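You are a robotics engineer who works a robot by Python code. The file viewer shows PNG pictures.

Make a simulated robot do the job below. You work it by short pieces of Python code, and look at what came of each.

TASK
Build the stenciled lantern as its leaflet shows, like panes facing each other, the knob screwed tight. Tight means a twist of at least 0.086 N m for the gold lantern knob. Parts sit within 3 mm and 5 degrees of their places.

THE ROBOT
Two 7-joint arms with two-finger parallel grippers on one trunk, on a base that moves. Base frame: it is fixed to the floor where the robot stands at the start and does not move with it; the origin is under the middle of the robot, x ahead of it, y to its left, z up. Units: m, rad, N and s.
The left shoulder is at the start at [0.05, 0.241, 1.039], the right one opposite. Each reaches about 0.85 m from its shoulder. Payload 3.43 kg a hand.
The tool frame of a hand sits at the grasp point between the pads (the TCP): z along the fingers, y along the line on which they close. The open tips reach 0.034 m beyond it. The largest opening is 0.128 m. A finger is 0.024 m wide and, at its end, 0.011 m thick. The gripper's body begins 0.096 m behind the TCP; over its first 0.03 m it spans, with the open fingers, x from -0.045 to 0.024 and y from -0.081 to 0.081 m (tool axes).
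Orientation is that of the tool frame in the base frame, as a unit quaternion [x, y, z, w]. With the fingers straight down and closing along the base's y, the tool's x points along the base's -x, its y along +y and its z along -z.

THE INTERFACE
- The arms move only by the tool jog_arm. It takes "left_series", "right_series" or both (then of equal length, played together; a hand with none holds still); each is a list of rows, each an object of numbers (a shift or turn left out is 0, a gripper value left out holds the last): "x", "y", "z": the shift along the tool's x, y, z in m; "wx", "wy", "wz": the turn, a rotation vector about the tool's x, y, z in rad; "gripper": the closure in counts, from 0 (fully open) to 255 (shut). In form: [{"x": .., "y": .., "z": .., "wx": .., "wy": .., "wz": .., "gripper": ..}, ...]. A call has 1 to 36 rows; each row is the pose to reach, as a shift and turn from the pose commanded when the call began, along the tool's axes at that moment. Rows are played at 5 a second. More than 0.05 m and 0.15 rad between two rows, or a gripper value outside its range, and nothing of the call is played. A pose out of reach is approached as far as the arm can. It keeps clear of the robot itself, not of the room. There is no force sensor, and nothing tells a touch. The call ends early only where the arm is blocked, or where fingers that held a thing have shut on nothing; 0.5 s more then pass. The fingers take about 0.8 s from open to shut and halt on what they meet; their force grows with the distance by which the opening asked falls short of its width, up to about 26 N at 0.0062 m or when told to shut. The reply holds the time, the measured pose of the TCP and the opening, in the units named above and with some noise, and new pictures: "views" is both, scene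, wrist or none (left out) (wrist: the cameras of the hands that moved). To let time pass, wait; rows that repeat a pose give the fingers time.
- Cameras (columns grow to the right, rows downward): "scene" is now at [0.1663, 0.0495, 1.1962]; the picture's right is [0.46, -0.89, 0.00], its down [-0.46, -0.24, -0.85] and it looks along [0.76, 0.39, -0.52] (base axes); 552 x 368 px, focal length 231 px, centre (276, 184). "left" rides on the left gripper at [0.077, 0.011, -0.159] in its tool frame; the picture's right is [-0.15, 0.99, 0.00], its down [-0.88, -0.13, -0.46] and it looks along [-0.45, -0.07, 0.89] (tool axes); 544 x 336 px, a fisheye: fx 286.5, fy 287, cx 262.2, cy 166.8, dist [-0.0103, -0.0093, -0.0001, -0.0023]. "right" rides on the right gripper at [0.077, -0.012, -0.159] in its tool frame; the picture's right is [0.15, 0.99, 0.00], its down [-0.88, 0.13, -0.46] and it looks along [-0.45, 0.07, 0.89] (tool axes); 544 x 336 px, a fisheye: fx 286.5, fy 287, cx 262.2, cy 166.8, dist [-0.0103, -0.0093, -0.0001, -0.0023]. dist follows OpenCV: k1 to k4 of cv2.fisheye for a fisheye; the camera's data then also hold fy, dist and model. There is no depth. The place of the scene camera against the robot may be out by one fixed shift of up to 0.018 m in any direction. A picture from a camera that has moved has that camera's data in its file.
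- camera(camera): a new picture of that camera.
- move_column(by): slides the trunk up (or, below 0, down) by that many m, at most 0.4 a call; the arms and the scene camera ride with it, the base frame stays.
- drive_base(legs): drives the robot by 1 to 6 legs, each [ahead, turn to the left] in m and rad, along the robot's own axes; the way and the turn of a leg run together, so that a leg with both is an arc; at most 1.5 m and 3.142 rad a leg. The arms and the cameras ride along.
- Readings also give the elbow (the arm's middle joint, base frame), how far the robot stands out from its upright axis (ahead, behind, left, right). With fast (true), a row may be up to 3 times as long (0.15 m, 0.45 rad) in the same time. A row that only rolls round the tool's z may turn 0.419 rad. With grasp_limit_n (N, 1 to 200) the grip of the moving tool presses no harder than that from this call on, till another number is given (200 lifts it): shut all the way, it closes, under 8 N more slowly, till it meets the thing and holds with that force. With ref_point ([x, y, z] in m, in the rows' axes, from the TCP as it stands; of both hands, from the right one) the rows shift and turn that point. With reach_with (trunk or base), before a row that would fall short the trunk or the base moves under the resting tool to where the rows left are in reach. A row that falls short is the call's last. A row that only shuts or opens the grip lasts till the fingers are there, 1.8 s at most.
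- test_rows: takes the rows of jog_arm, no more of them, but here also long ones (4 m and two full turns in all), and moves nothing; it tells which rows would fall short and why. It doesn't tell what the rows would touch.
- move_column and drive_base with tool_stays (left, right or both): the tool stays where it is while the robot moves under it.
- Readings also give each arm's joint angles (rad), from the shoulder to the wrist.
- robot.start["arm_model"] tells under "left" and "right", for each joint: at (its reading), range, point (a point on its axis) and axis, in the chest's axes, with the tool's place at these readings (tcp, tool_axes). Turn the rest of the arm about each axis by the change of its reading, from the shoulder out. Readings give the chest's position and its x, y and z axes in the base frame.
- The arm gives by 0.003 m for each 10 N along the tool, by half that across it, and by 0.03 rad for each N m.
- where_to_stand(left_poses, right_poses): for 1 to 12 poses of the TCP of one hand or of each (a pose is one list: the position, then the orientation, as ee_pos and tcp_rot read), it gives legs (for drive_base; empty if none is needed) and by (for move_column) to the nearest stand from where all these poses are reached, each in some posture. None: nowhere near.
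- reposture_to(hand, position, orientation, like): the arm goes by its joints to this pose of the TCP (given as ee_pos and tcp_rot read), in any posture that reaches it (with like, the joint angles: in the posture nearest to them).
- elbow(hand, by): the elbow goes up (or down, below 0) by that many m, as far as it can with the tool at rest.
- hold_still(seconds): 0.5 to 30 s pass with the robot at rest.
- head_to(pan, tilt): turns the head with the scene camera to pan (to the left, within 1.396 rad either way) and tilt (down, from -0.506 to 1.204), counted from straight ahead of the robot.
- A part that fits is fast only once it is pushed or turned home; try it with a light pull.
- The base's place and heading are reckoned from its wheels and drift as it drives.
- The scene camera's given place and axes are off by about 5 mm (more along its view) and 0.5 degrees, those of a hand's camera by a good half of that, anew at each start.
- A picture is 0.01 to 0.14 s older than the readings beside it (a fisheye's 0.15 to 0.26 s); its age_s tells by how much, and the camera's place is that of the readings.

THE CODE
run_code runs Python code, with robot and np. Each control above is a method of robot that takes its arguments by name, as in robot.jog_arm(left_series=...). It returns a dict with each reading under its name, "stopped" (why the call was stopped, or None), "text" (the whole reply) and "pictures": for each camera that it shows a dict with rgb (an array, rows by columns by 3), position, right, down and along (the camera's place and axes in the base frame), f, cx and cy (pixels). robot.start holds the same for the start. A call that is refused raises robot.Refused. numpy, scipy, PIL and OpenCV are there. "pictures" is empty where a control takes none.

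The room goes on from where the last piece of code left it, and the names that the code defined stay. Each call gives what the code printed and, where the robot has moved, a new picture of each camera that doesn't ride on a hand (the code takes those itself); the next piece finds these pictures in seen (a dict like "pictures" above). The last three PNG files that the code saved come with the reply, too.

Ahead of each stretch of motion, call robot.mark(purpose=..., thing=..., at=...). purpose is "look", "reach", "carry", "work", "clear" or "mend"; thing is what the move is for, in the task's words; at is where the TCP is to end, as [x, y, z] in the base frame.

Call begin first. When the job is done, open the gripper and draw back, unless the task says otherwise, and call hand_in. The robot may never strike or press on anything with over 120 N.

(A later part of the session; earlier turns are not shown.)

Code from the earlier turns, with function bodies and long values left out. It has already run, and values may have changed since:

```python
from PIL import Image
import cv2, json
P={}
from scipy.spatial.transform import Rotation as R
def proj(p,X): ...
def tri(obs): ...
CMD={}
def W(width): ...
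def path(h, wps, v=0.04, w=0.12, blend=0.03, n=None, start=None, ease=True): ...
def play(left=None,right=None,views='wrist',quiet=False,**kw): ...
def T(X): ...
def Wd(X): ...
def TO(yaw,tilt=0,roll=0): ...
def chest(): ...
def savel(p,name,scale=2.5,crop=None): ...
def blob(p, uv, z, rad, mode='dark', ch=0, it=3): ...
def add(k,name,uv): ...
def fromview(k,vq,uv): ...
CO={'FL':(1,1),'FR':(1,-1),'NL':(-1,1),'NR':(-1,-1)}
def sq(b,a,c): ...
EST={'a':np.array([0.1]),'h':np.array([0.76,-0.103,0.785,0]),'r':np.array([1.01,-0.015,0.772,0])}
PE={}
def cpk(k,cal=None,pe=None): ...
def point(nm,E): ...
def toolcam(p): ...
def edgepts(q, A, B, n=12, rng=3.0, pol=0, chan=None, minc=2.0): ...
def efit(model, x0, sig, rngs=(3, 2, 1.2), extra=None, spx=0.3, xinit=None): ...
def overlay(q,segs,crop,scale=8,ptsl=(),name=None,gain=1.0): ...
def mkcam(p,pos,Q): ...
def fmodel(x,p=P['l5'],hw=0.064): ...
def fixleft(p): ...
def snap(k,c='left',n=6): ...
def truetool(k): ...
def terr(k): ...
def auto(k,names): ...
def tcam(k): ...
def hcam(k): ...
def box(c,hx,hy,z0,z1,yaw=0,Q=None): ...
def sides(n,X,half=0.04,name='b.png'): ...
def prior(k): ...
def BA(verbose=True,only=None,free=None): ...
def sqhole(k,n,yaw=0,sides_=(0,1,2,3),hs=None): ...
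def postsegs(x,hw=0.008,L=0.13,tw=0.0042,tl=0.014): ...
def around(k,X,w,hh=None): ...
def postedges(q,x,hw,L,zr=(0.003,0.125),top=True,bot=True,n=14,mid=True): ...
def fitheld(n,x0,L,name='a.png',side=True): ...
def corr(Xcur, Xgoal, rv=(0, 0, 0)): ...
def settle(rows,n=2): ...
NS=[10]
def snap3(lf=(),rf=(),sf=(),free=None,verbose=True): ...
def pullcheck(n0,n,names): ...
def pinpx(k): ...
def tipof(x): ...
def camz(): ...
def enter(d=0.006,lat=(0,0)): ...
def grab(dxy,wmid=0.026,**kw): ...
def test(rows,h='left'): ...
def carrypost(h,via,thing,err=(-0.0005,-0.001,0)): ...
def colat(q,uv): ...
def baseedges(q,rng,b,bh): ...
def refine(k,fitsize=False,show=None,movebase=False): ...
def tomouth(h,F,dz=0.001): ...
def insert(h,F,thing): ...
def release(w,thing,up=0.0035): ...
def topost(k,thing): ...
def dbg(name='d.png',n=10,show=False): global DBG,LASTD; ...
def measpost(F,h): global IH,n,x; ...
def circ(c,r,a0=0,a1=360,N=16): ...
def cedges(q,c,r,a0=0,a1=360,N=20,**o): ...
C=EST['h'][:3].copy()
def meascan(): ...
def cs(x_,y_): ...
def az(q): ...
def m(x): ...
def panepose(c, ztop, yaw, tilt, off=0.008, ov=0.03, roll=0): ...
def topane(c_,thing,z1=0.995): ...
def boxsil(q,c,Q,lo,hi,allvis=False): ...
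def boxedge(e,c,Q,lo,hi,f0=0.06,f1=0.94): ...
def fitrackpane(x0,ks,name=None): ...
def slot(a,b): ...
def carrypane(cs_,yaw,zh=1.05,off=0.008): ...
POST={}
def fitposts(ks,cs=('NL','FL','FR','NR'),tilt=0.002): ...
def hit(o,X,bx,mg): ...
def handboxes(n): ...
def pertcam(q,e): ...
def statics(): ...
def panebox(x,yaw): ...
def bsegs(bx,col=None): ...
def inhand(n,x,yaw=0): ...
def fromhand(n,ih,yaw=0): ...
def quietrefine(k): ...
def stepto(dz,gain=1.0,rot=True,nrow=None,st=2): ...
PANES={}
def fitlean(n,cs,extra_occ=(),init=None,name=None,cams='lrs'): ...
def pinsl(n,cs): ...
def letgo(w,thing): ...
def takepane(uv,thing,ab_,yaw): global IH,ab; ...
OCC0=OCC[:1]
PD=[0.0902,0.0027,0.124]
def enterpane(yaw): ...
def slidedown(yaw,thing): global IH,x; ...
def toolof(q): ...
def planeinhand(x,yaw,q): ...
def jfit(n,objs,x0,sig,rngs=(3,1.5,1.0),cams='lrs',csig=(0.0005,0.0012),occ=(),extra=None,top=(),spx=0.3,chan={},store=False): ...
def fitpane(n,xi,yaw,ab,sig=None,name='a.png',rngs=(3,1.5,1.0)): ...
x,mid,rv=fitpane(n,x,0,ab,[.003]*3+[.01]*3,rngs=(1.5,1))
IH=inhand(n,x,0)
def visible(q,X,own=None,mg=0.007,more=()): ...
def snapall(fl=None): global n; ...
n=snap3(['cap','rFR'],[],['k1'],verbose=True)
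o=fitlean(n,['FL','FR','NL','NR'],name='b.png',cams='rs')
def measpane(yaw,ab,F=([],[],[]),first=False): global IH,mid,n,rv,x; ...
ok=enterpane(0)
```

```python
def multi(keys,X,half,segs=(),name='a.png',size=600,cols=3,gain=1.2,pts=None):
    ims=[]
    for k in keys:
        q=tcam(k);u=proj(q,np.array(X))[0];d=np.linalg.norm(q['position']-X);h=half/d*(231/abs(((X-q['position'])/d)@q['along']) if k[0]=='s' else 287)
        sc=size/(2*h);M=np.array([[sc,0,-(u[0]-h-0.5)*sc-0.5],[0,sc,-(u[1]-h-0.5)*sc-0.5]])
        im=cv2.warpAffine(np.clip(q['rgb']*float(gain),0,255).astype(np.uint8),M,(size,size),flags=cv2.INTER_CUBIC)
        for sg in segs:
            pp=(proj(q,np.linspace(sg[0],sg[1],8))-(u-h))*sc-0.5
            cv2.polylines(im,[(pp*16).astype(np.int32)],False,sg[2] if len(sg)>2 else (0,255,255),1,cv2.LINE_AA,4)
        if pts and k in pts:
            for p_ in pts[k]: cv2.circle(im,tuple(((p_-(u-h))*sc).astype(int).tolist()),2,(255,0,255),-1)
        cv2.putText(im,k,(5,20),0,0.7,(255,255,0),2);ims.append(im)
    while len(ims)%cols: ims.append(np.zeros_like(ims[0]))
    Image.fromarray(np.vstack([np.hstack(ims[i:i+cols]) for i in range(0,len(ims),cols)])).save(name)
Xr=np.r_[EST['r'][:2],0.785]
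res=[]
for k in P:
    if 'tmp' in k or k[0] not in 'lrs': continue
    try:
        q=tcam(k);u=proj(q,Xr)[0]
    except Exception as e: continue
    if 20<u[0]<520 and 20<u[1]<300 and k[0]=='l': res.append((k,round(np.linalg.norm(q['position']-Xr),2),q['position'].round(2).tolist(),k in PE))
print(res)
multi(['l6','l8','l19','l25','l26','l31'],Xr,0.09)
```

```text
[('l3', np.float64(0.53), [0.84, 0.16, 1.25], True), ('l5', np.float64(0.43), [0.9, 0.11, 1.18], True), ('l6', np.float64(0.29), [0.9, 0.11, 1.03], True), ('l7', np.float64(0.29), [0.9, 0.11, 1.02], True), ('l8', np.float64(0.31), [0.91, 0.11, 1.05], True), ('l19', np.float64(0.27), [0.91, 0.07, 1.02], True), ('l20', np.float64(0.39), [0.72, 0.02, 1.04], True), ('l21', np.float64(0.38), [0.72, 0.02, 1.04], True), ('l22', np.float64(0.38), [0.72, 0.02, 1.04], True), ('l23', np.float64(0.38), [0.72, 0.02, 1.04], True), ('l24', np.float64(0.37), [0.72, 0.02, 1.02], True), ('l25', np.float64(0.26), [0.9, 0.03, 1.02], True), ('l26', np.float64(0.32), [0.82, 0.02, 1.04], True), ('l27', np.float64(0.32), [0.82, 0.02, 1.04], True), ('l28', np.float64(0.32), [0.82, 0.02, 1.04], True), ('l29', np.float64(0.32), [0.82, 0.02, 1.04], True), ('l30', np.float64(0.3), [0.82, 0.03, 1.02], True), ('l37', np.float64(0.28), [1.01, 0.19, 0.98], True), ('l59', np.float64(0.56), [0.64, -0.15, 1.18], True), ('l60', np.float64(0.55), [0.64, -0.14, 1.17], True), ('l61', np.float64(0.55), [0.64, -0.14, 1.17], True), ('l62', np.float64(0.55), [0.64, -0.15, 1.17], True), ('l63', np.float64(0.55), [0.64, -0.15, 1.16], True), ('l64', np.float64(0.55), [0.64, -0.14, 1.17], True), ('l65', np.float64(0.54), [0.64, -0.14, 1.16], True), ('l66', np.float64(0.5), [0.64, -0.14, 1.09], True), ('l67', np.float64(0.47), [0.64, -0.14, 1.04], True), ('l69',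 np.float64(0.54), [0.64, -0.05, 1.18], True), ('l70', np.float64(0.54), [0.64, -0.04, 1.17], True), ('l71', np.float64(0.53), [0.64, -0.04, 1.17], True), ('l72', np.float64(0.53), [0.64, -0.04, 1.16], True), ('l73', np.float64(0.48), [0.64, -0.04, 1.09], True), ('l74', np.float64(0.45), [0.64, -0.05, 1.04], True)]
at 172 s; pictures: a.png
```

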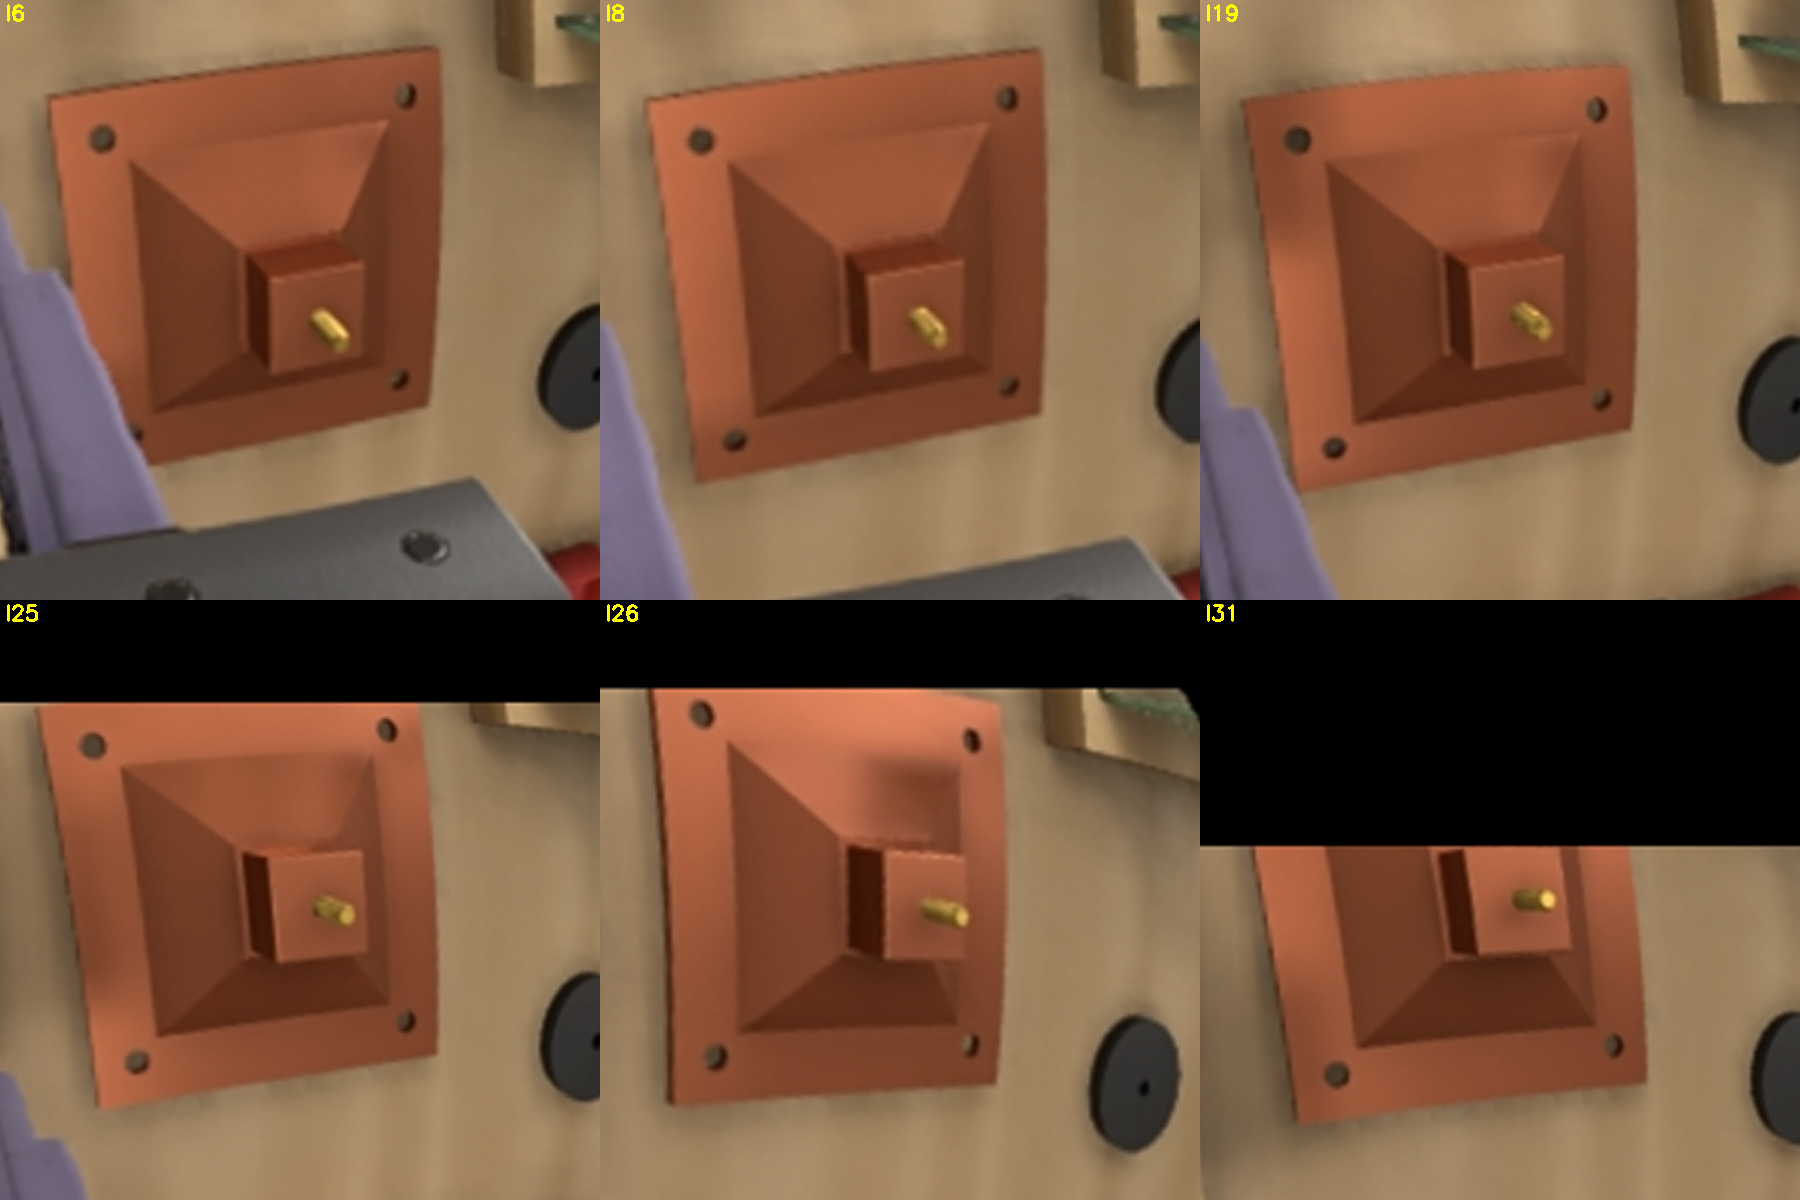

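```python
def mpx(k,X,half,uv,size=600):
    q=tcam(k);u=proj(q,np.array(X))[0];d=np.linalg.norm(q['position']-X);h=half/d*(231/abs(((X-q['position'])/d)@q['along']) if k[0]=='s' else 287)
    return u-h+np.array(uv)%size/(size/(2*h))
def mtri(o,X=Xr,half=0.09): return tri([(tcam(k),*mpx(k,X,half,uv)) for k,uv in o.items()])
print('chim top NL',mtri({'l6':(269,277),'l19':(1471,266),'l25':(270,858),'l26':(884,851)}))
print('chim top NR',mtri({'l6':(271,374),'l19':(1475,369),'l25':(278,963),'l26':(885,959),'l31':(1478,955)}))
print('chim top FL',mtri({'l6':(363,260),'l19':(1563,253),'l25':(361,851),'l26':(965,856)}))
print('chim bot NL',mtri({'l6':(245,250),'l19':(1446,251),'l25':(242,850),'l26':(847,845)}))
print('stud top',mtri({'l6':(341,342),'l19':(1543,330),'l25':(347,915),'l26':(961,916),'l31':(1547,900)}))
ks=['l6','l8','l19','l25','l26','l37','l20'];QS={k:tcam(k) for k in ks}
def roofmodel(x):
    cx,cy,yaw,hf,hc,z1,z0,hp=x;Q=R.from_euler('z',yaw);o=[]
    pt=lambda a,b,z:np.r_[cx,cy,z]+Q.apply([a,b,0])
    for k,q in QS.items():
        for h_,z,n_ in((hf,0.7611,14),(hc,z1,5)):
            for sg in(-1,1):
                o.append((q,pt(sg*h_,-.8*h_,z),pt(sg*h_,.8*h_,z),dict(n=n_)));o.append((q,pt(-.8*h_,sg*h_,z),pt(.8*h_,sg*h_,z),dict(n=n_)))
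        if k!='l37':o.append((q,pt(-hc,-.7*hc,z0),pt(-hc,.7*hc,z0),dict(n=5)))
        o.append((q,pt(-hp,-.7*hp,.7611),pt(-hp,.7*hp,.7611),dict(n=9)))
    return o
```

```text
chim top NL (array([ 0.9939, -0.0001,  0.7963]), [0.0007, 0.0004, 0.0005, 0.0001])
chim top NR (array([ 0.9927, -0.0293,  0.798 ]), [0.0003, 0.0003, 0.0003, 0.0001, 0.0005])
chim top FL (array([ 1.023 , -0.0002,  0.7967]), [0.0004, 0.0005, 0.0003, 0.0002])
chim bot NL (array([ 0.9938, -0.    ,  0.7769]), [0.0006, 0.0004, 0.0004, 0.0005])
stud top (array([ 1.0079, -0.0148,  0.8132]), [0.0001, 0.0002, 0.0003, 0.0002, 0.0003])
at 172 s; pictures: none, as the robot has not moved
```

```python
xr,sd,ms,info=efit(roofmodel,[1.0075,-0.0149,-0.008,0.061,0.0148,0.797,0.777,0.043],[.001,.001,.01,.002,.001,.002,.002,.003],rngs=(2,1.5,1))
print(xr.round(4),sd.round(4))
segs=[(a,b) for q,a,b,o in roofmodel(xr)[:10]]+circ(np.r_[xr[:2],0.8132],0.003)+circ(np.r_[xr[:2],xr[5]],0.003)
multi(['l6','l19','l26','l37','l20','s43'],Xr,0.09,segs)
q=cpk('s74');Image.fromarray(q['rgb']).crop((355,60,552,235)).resize((197*7,175*7),Image.BICUBIC).save('b.png')
print([k for k in P if not k[1:].isdigit()], [k for k in P if k[1:].isdigit() and int(k[1:])<6])
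```

```text
[ 1.0077 -0.0148 -0.0069  0.0642  0.0148  0.7977  0.7787  0.0432] [0.     0.     0.0008 0.     0.     0.0001 0.0002 0.0001]
['scene', 'left', 'right', 'lg', 'ltmp'] ['s1', 's2', 'l3', 'r3', 's3', 's4', 'l5']
at 172 s; pictures: a.png, b.png
```

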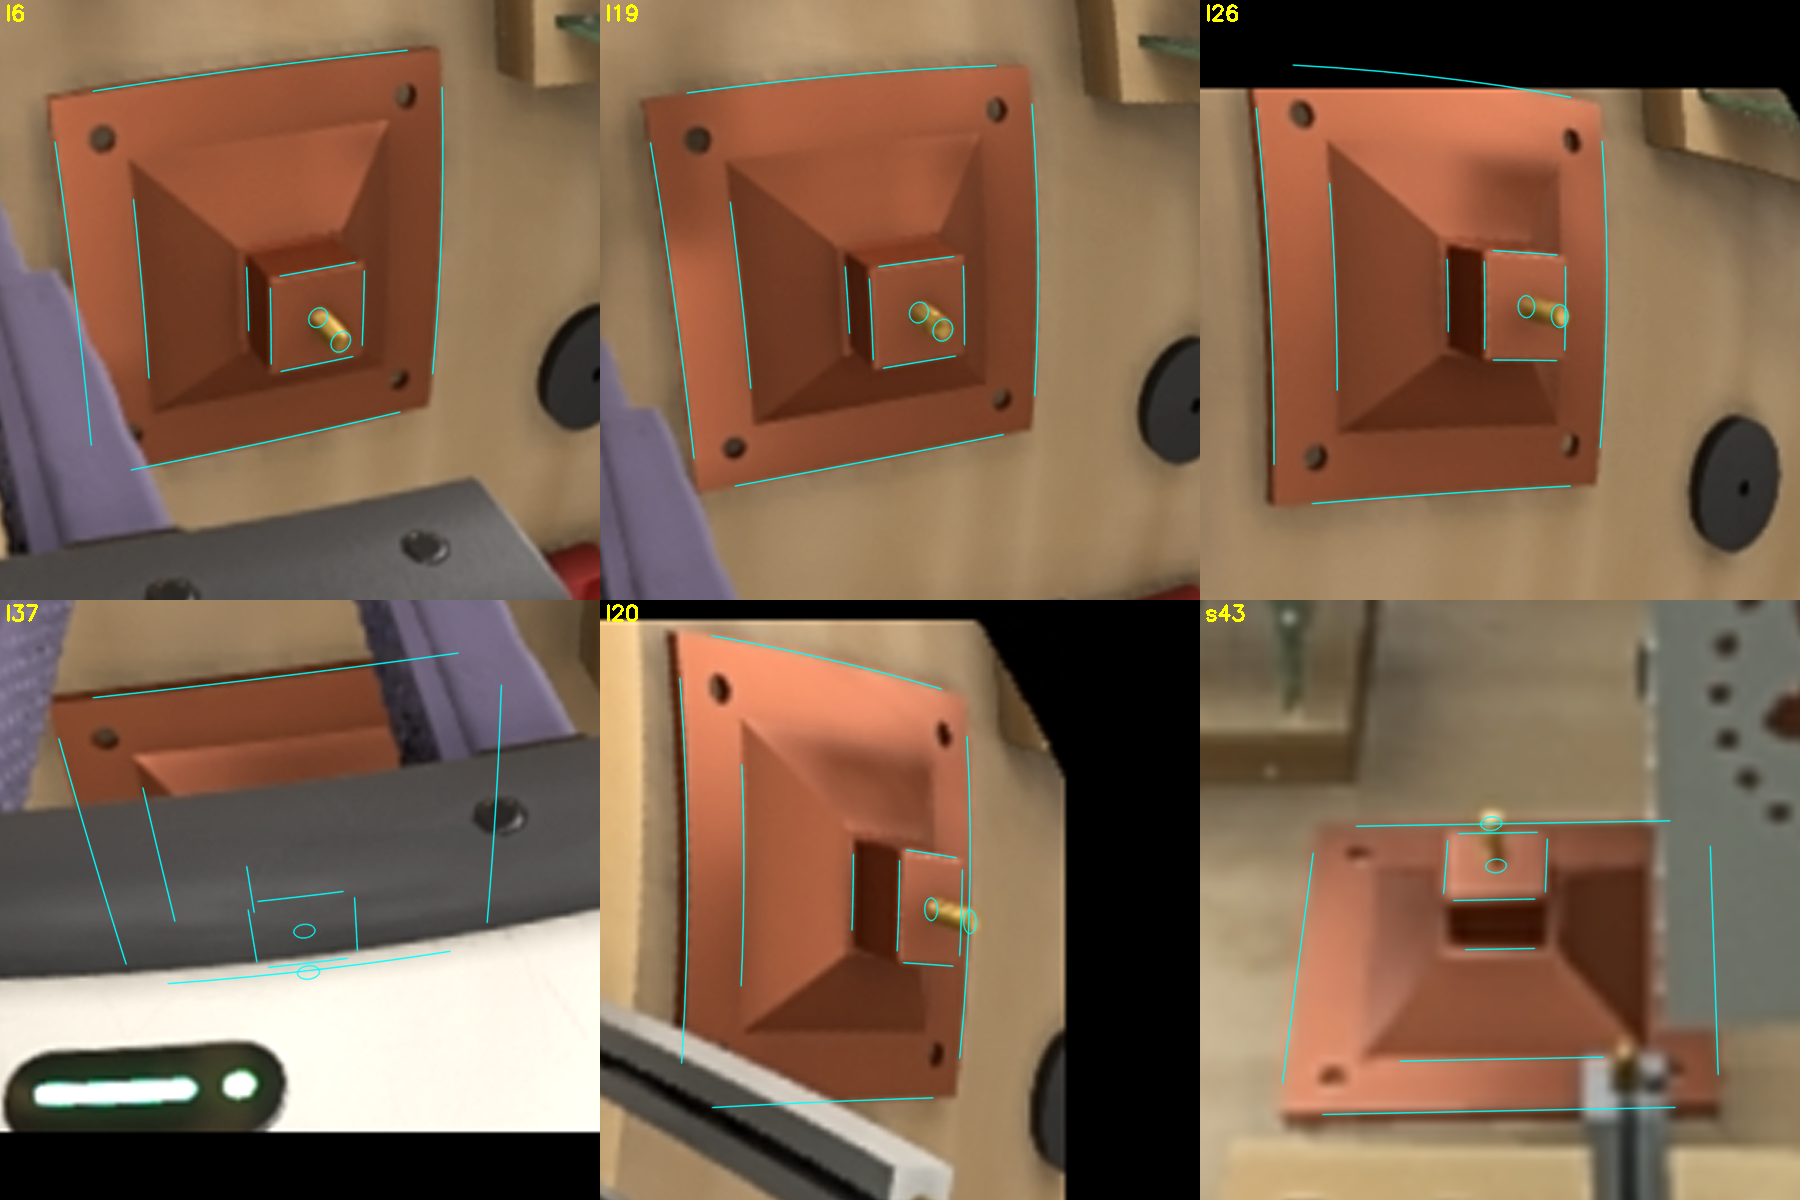

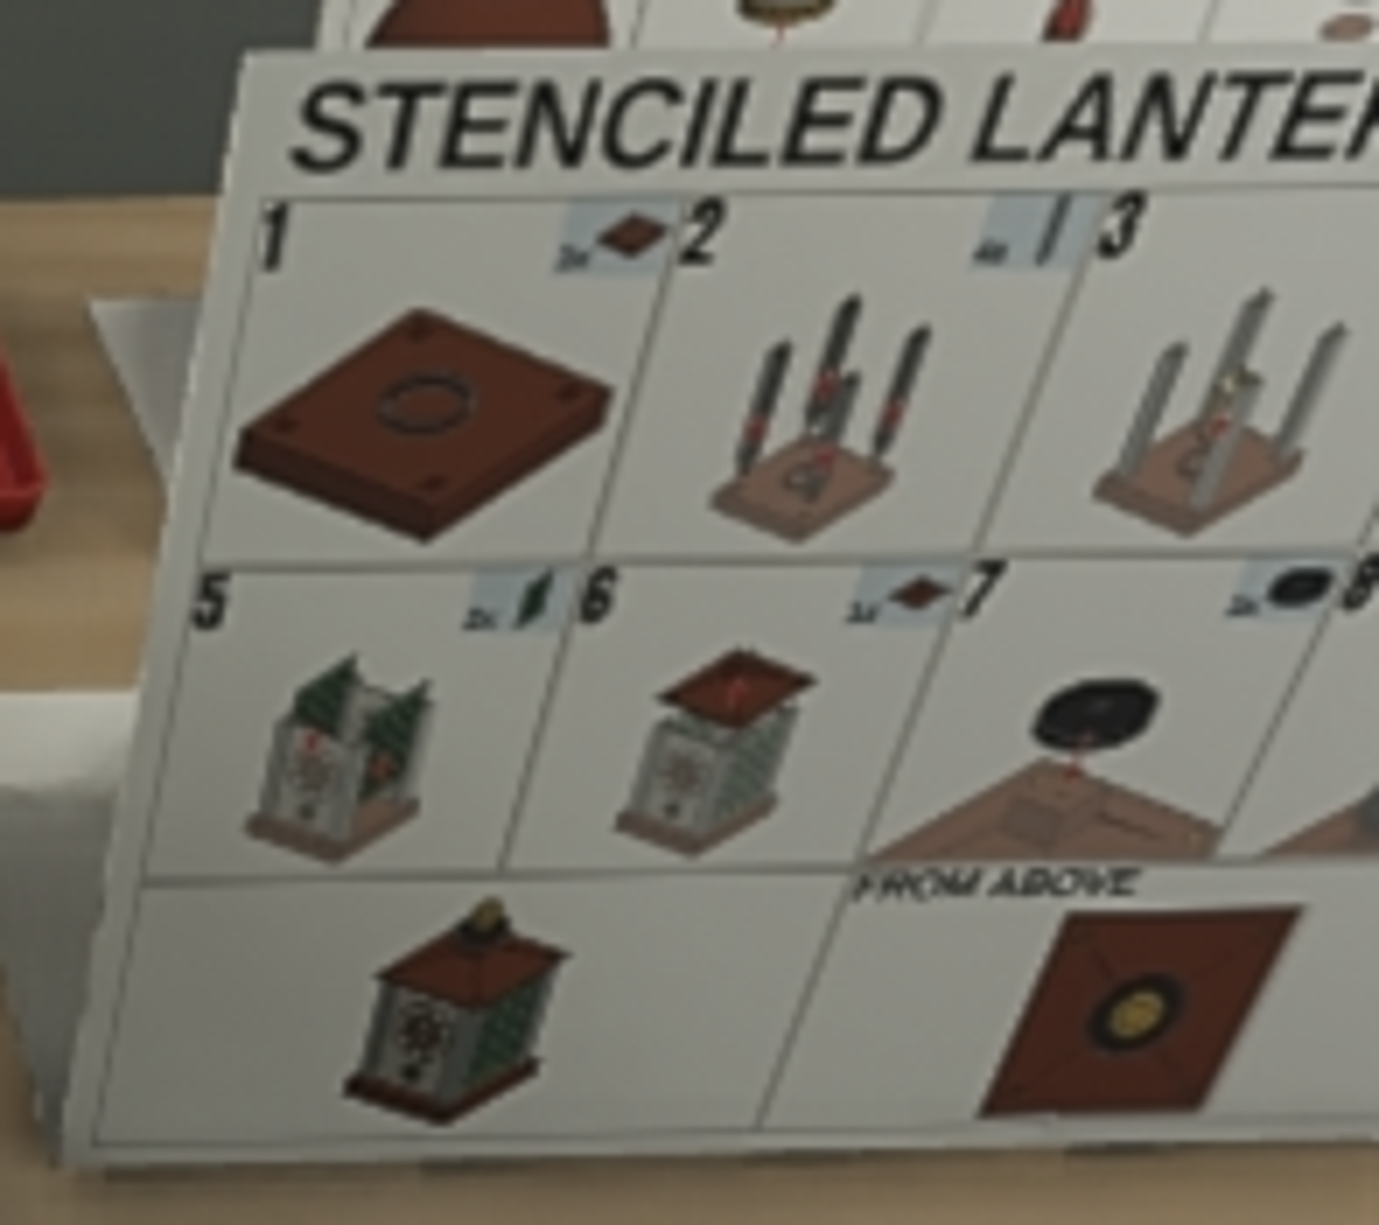

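```python
PANES['left']=panebox(np.r_[mid[:2],C[2],0,0,0,PD],0);OCC=OCC0+list(PANES.values())
RF=xr.copy()
letgo(0.022,'second green pane')
pc,Q=CMD['left'];p1=pc+[0,0,0.062];Qr=TO(np.degrees(RF[2]),0)
pr=Wd([RF[0]+0.0015,RF[1]+0.0015,0.842])
rows=path('left',[(p1,Q,W(0.022)),(Wd([0.80,-0.05,0.995]),TO(0,14),W(0.03)),(Wd([0.90,-0.03,0.985]),TO(0,7),W(0.045)),(pr+[0,0,0.06],Qr,W(0.055)),(pr,Qr,None)],v=0.03,blend=0.025)
for r_ in rows: print(T(r_[0]).round(3),end=' ')
test(rows)
```

```text
[ 0.764 -0.055  0.916] [ 0.764 -0.055  0.937] [ 0.768 -0.054  0.964] [ 0.784 -0.052  0.984] [ 0.81  -0.048  0.992] [ 0.838 -0.042  0.991] [ 0.867 -0.037  0.988] [ 0.894 -0.031  0.983] [ 0.919 -0.027  0.97 ] [ 0.942 -0.024  0.953] [ 0.965 -0.02   0.935] [ 0.988 -0.017  0.918] [ 1.005 -0.014  0.897] [ 1.009 -0.013  0.87 ] [ 1.009 -0.013  0.849] [ 1.009 -0.013  0.842] TEST every row is in reach
at 173 s; pictures: scene
```

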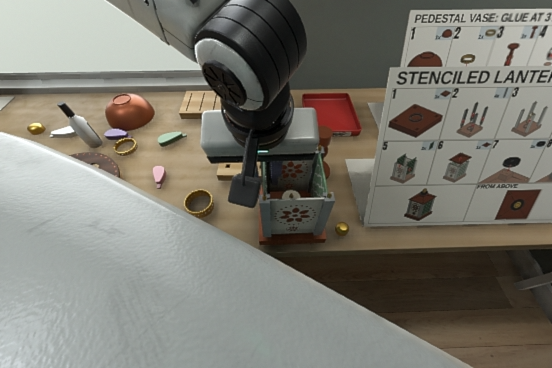

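```python
robot.mark(purpose='reach',thing='roof',at=Wd([RF[0],RF[1],0.817]).tolist())
play(left=settle(rows,2))
NS[0]+=1;n=str(NS[0])
for c in('left','right','scene'): snap(c[0]+n,c)
for c in 'rs': PE[c+n]=PE[c+str(NS[0]-1)].copy()
def roofsegs(x):
    c=np.array(x[:3]);Q=R.from_rotvec(x[3:6]);o=box(c,.064,.064,-0.003,0,Q=Q)+box(c,.015,.015,0.0176,0.0366,Q=Q)
    for a in(-.05,.05):
        for b in(-.05,.05): o+=circ(c+Q.apply([a,b,0]),0.0035,N=10)
    return o+circ(c+Q.apply([0,0,0.0524]),0.003,N=10)
xroof=np.r_[RF[:2],0.7611,0,0,RF[2]]
overlay(tcam('l'+n),roofsegs(xroof),(0,0,544,336),3,name='a.png');print(n,T(truetool('l'+n)[0]))
```

```text
left t 177.1 pos [0.8804, 0.4919, 0.8423] err mm [-0.  -1.5  0.3] rot err deg [-0.05 -0.25  0.17] w 0.0534 q [1.812, 0.855, -2.016, 1.41, 1.772, -1.339, 1.026] chest [0.3465, 0.1589, 1.1]
75 [ 1.01   -0.0144  0.8429]
at 177 s; pictures: scene, a.png
```

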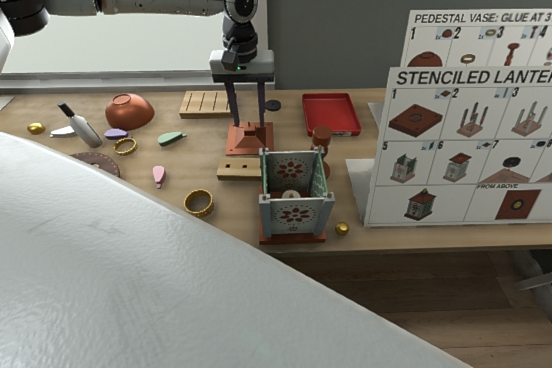

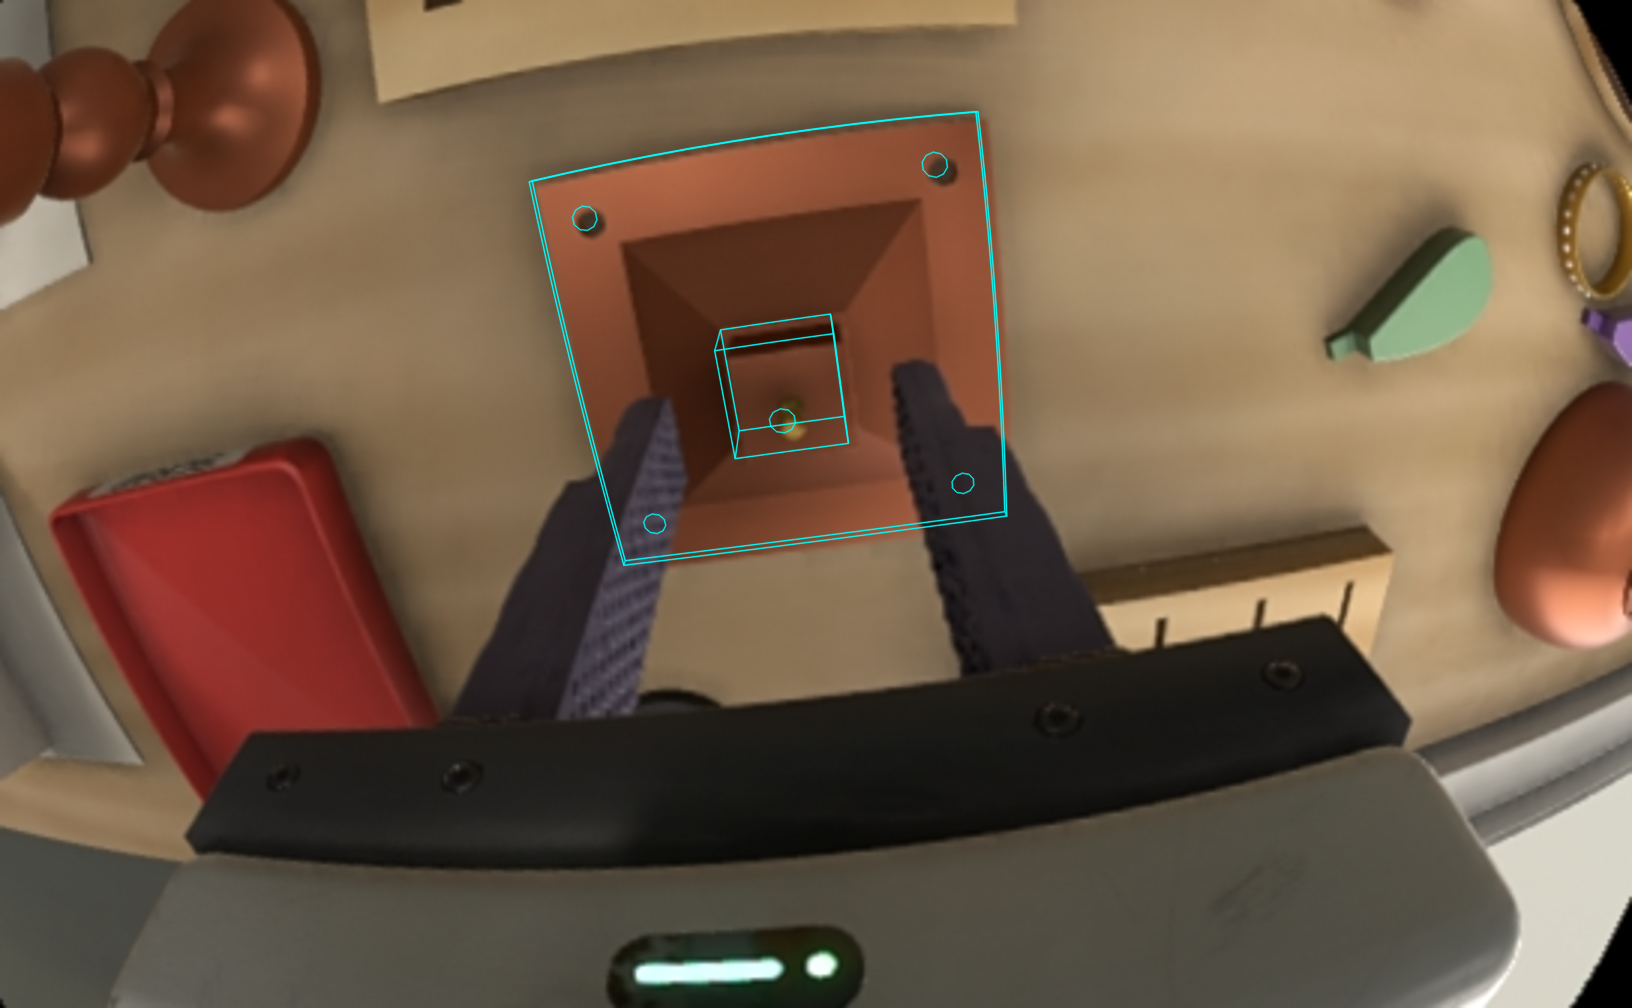

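```python
def roofedges(q,x,hb=(),chim=True):
    c=np.array(x[:3]);Q=R.from_rotvec(x[3:6]);o=[];pt=lambda a,b,z:c+Q.apply([a,b,z]);cl=Q.inv().apply(q['position']-c)
    L=[]
    for ax in(0,1):
        for sg in(-1,1):
            f=(lambda u,v,z:pt(sg*u,v,z)) if ax==0 else (lambda u,v,z:pt(v,sg*u,z))
            z=-0.003 if cl[ax]*sg>0.0642 else 0
            L+=[(f(.064,v,z),f(.064,v+1e-3,z),dict(n=1,chan=[1,-1,0])) for v in np.linspace(-.058,.058,16)]
            if chim and cl[ax]*sg>0.03:
                L+=[(f(.0149,v,.0366),f(.0149,v+1e-3,.0366),dict(n=1)) for v in np.linspace(-.011,.011,5)]
    for A,B,op in L:
        if any((lambda h_,tn:h_[0] and tn[0]<1)(*hit(q['position'],A[None],b,0.003)) for b in hb): continue
        o.append((q,A,B,op))
    return o
def roofpts(q,x,hb=(),chim=True):
    c=np.array(x[:3]);Q=R.from_rotvec(x[3:6])
    return [(Q.inv().apply(A-c),Q.inv().apply(B-c),op) for _,A,B,op in roofedges(q,x,hb,chim)]
def fitroof(n,x0,sig,cams='l',rngs=(4,2,1.2),occ=()):
    hb=handboxes(n)+list(occ);qs={c:tcam(c+n) for c in cams};L={c:roofpts(q,x0,hb) for c,q in qs.items()}
    def model(x):
        Q=R.from_rotvec(x[3:6]).as_matrix();return [(qs[c],x[:3]+Q@A,x[:3]+Q@B,op) for c in cams for A,B,op in L[c]]
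    x,sd,ms,info=efit(model,x0,sig,rngs);pts={};i=0
    for c in cams: pts[c+n]=np.vstack([m[1] for m in ms[i:i+len(L[c])]]);i+=len(L[c])
    return x,sd,pts
xf,sd,pts=fitroof(n,xroof+[.002,.002,0,0,0,0],[.004,.004,.002,.004,.004,.02])
p,Q=truetool('l'+n);print('roof-tool',((xf[:3]-T(p))*1e3).round(1),np.degrees(xf[3:]).round(2),(sd*1e3).round(2),'tool rot',np.degrees((Q*TO(0).inv()).as_rotvec()).round(2))
overlay(tcam('l'+n),roofsegs(xf),(160,20,360,200),6,[pts['l'+n]],name='a.png')
for c in 'rs': quietrefine(c+n)
lean=fitlean(n,('NL','FL','FR','NR'),[],name='b.png',cams='rs')
```

```text
roof-tool [ -0.4   1.3 -80.5] [ 0.05  0.15 -0.6 ] [0.07 0.1  0.18 3.8  1.89 1.62] tool rot [ 0.06 -0.18 -0.54]
NL foot [-0.  -0.2] top [-0.3  0.4] deg [-0.3 -0.1  0. ]
FL foot [ 7.  -0.3] top [-0.1  0.6] deg [-0.4 -3.1  0.8]
FR foot [-0.   0.3] top [0.1 0.9] deg [-0.3  0.  -1.6]
NR foot [0.2 0.7] top [-0.3  0.4] deg [ 0.1 -0.3  0.4]
at 177 s; pictures: a.png, b.png
```

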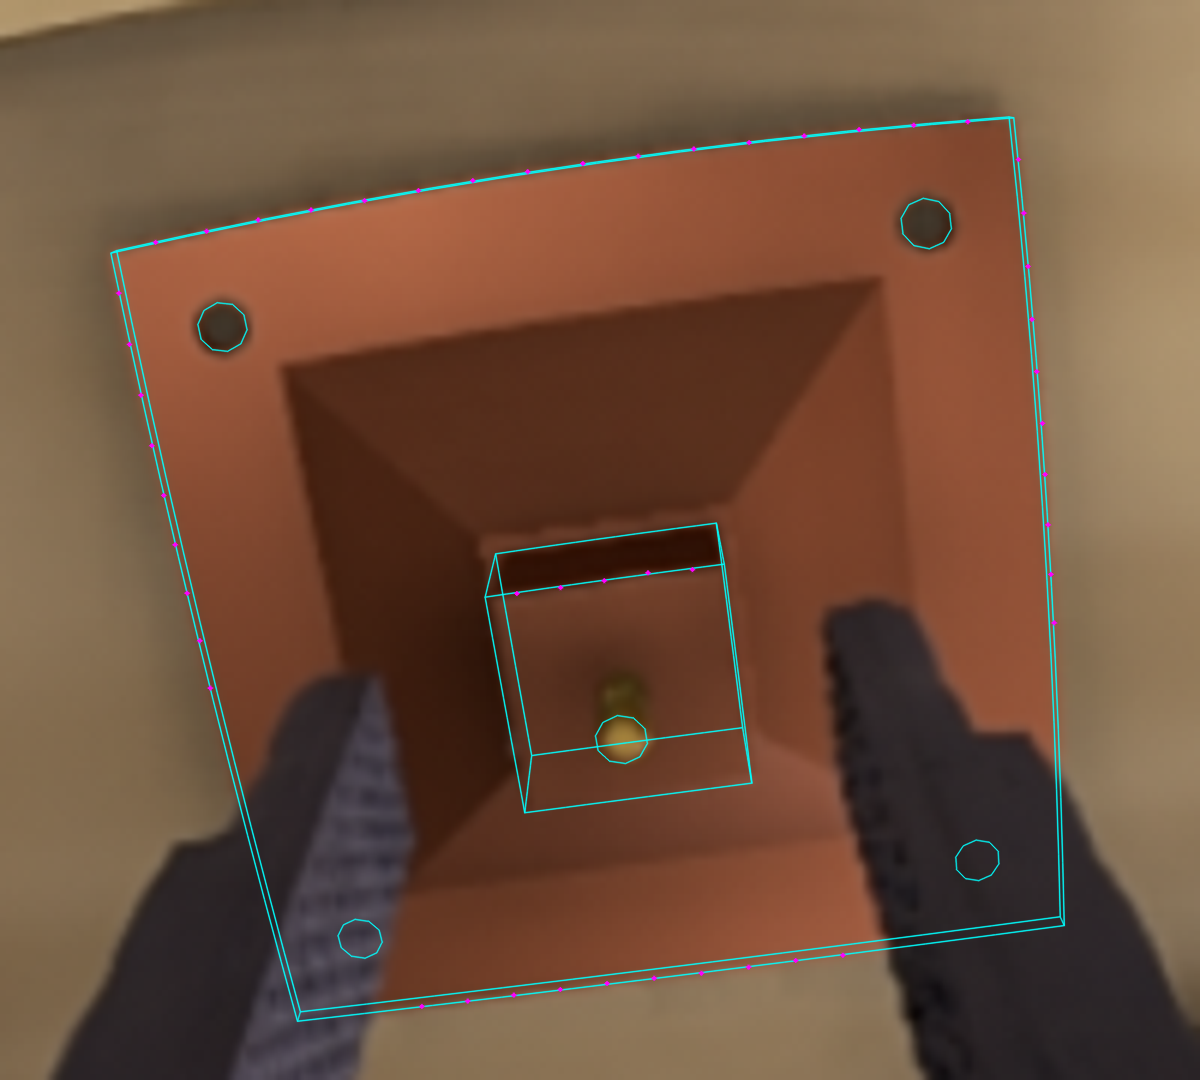

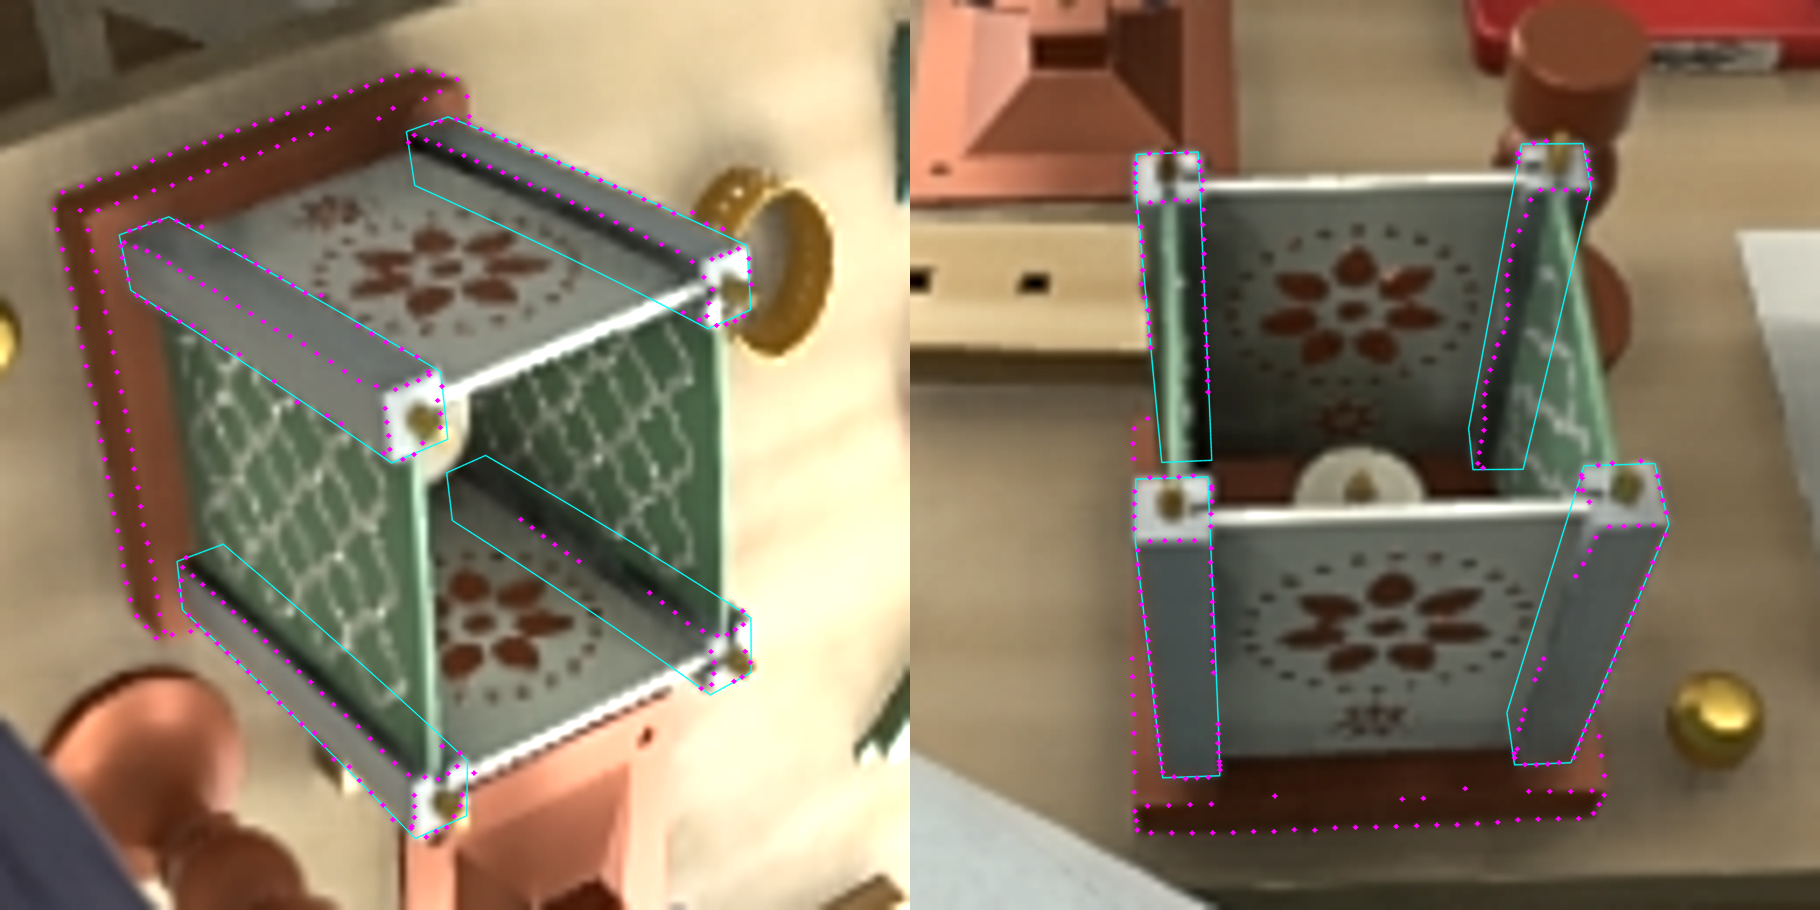

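```python
pc,Q=CMD['left'];pg=pc+Wd([-0.0004,0.0012,-0.025])
robot.mark(purpose='reach',thing='roof',at=pg.tolist())
rows=path('left',[(pg,Q,W(0.042))],v=0.012)
play(left=rows+[(pg,Q,255)])
def snapn():
    global n
    NS[0]+=1;n=str(NS[0])
    for c in('left','right','scene'): snap(c[0]+n,c)
    for c in 'rs': PE[c+n]=PE[c+str(NS[0]-1)].copy()
    return n
snapn();xf,sd,pts=fitroof(n,xf,[.004,.004,.002,.004,.004,.02])
p,Q=truetool('l'+n);print('roof-tool',((xf[:3]-T(p))*1e3).round(1),np.degrees(xf[3:]).round(2),(sd*1e3).round(2),'tool rot',np.degrees((Q*TO(0).inv()).as_rotvec()).round(2))
overlay(tcam('l'+n),roofsegs(xf),(100,0,420,240),4,[pts['l'+n]],name='a.png');IH=inhand(n,xf,0)
```

```text
left t 179.5 pos [0.8792, 0.4948, 0.816] err mm [-0.3  0.5 -1. ] rot err deg [ 0.06 -0.22  0.17] w 0.0293 q [1.78, 0.848, -2.054, 1.408, 1.765, -1.276, 1.028] chest [0.3465, 0.1589, 1.0998]
roof-tool [  0.7  -0.1 -54.2] [ 0.04  0.05 -0.47] [0.06 0.09 0.16 3.9  2.11 1.36] tool rot [ 0.24 -0.1  -0.49]
at 180 s; pictures: scene, a.png
```

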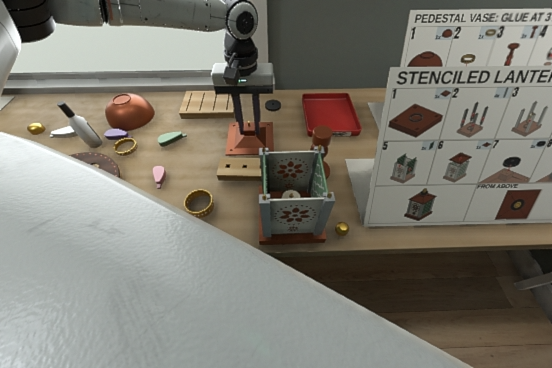

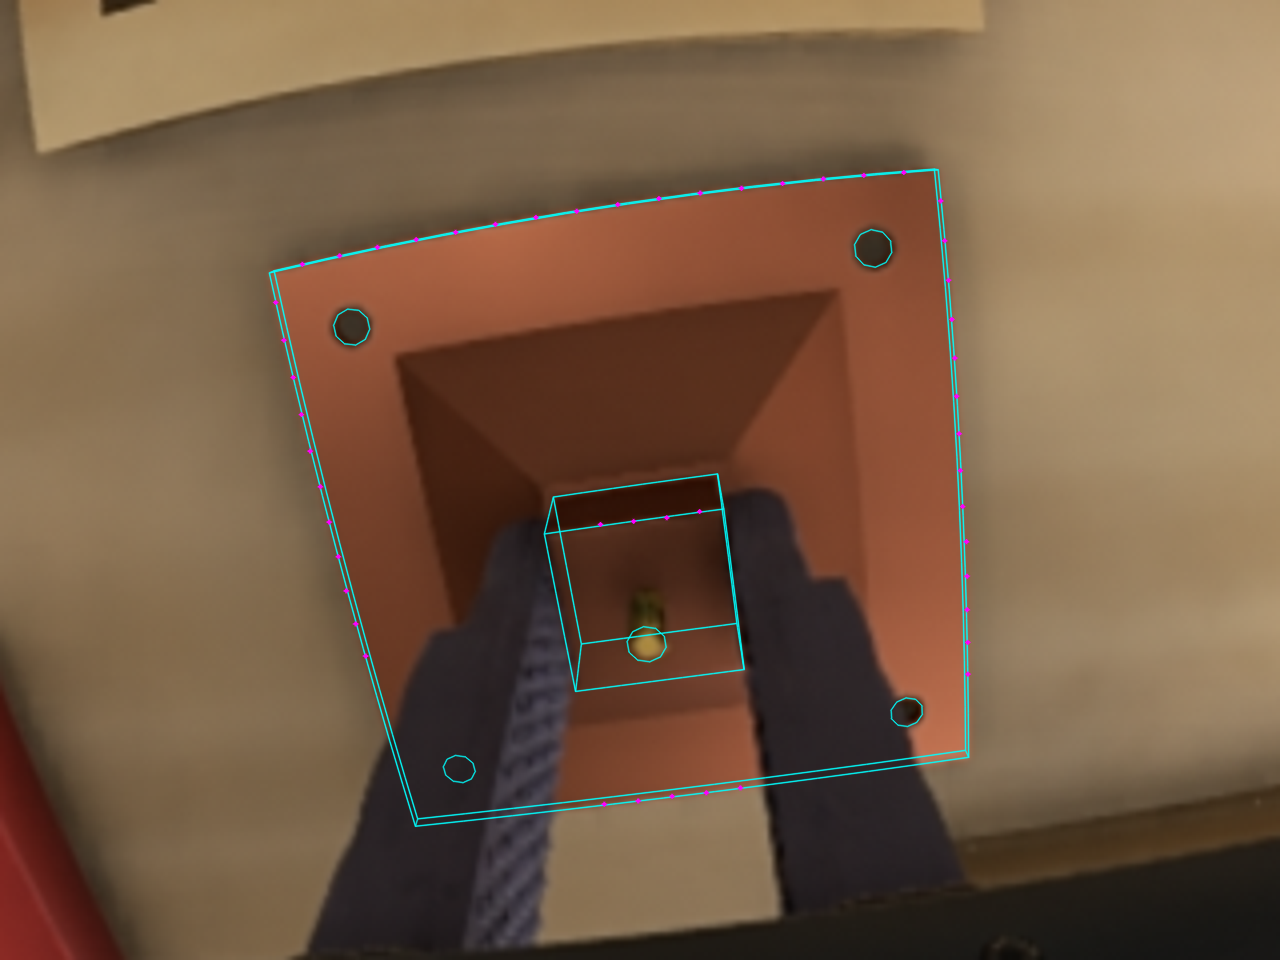

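```python
pc,Q=CMD['left'];Ql=TO(0.15,0)
ph=Wd([C[0]+0.001,C[1]+0.0025,0.985])
rows=path('left',[(pc+[0,0,0.04],Q),(Wd([0.975,-0.025,0.96]),Q),(Wd([0.90,-0.055,1.015]),Ql),(Wd([0.785,-0.098,1.015]),Ql),(ph,Ql)],v=0.028,blend=0.025)
for r_ in rows: print(T(r_[0]).round(3),end=' ')
r=test(rows)
if 'every row' in r['text']:
    robot.mark(purpose='carry',thing='roof',at=Wd([C[0],C[1],0.9665]).tolist())
    play(left=settle(rows,2));snapn()
    xf,sd,pts=fitroof(n,fromhand(n,IH,0),[.001,.001,.001,.004,.01,.004],rngs=(2,1.2))
    print(xf.round(4),fromhand(n,IH,0).round(4))
    st=sum([bsegs(b,(255,255,0)) for b in statics().values()],[])
    overlay(tcam('l'+n),roofsegs(xf)+st,(0,0,544,336),3,[pts['l'+n]],name='a.png')
    sides(n,np.r_[C[:2],0.9],0.12)
```

```text
[ 1.009 -0.012  0.824] [ 1.008 -0.012  0.844] [ 1.004 -0.014  0.87 ] [ 0.996 -0.017  0.896] [ 0.987 -0.02   0.922] [ 0.978 -0.024  0.947] [ 0.963 -0.03   0.967] [ 0.943 -0.038  0.983] [ 0.922 -0.046  0.999] [ 0.9   -0.055  1.011] [ 0.876 -0.064  1.015] [ 0.85  -0.074  1.015] [ 0.824 -0.083  1.015] [ 0.799 -0.093  1.014] [ 0.778 -0.1    1.004] [ 0.765 -0.103  0.99 ] [ 0.76  -0.104  0.985] TEST every row is in reach
left t 183.4 pos [0.7099, 0.2889, 0.9856] err mm [-0.8 -1.2  0.6] rot err deg [-0.06  0.22 -0.01] w 0.0293 q [2.206, 0.661, -1.866, 2.04, 2.065, -1.459, 1.817] chest [0.3472, 0.1581, 1.098]
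[ 0.7581 -0.1068  0.9327 -0.0019  0.0054 -0.0003] [ 0.758  -0.1067  0.9329 -0.0016  0.0073  0.001 ]
at 183 s; pictures: scene, a.png, b.png
```

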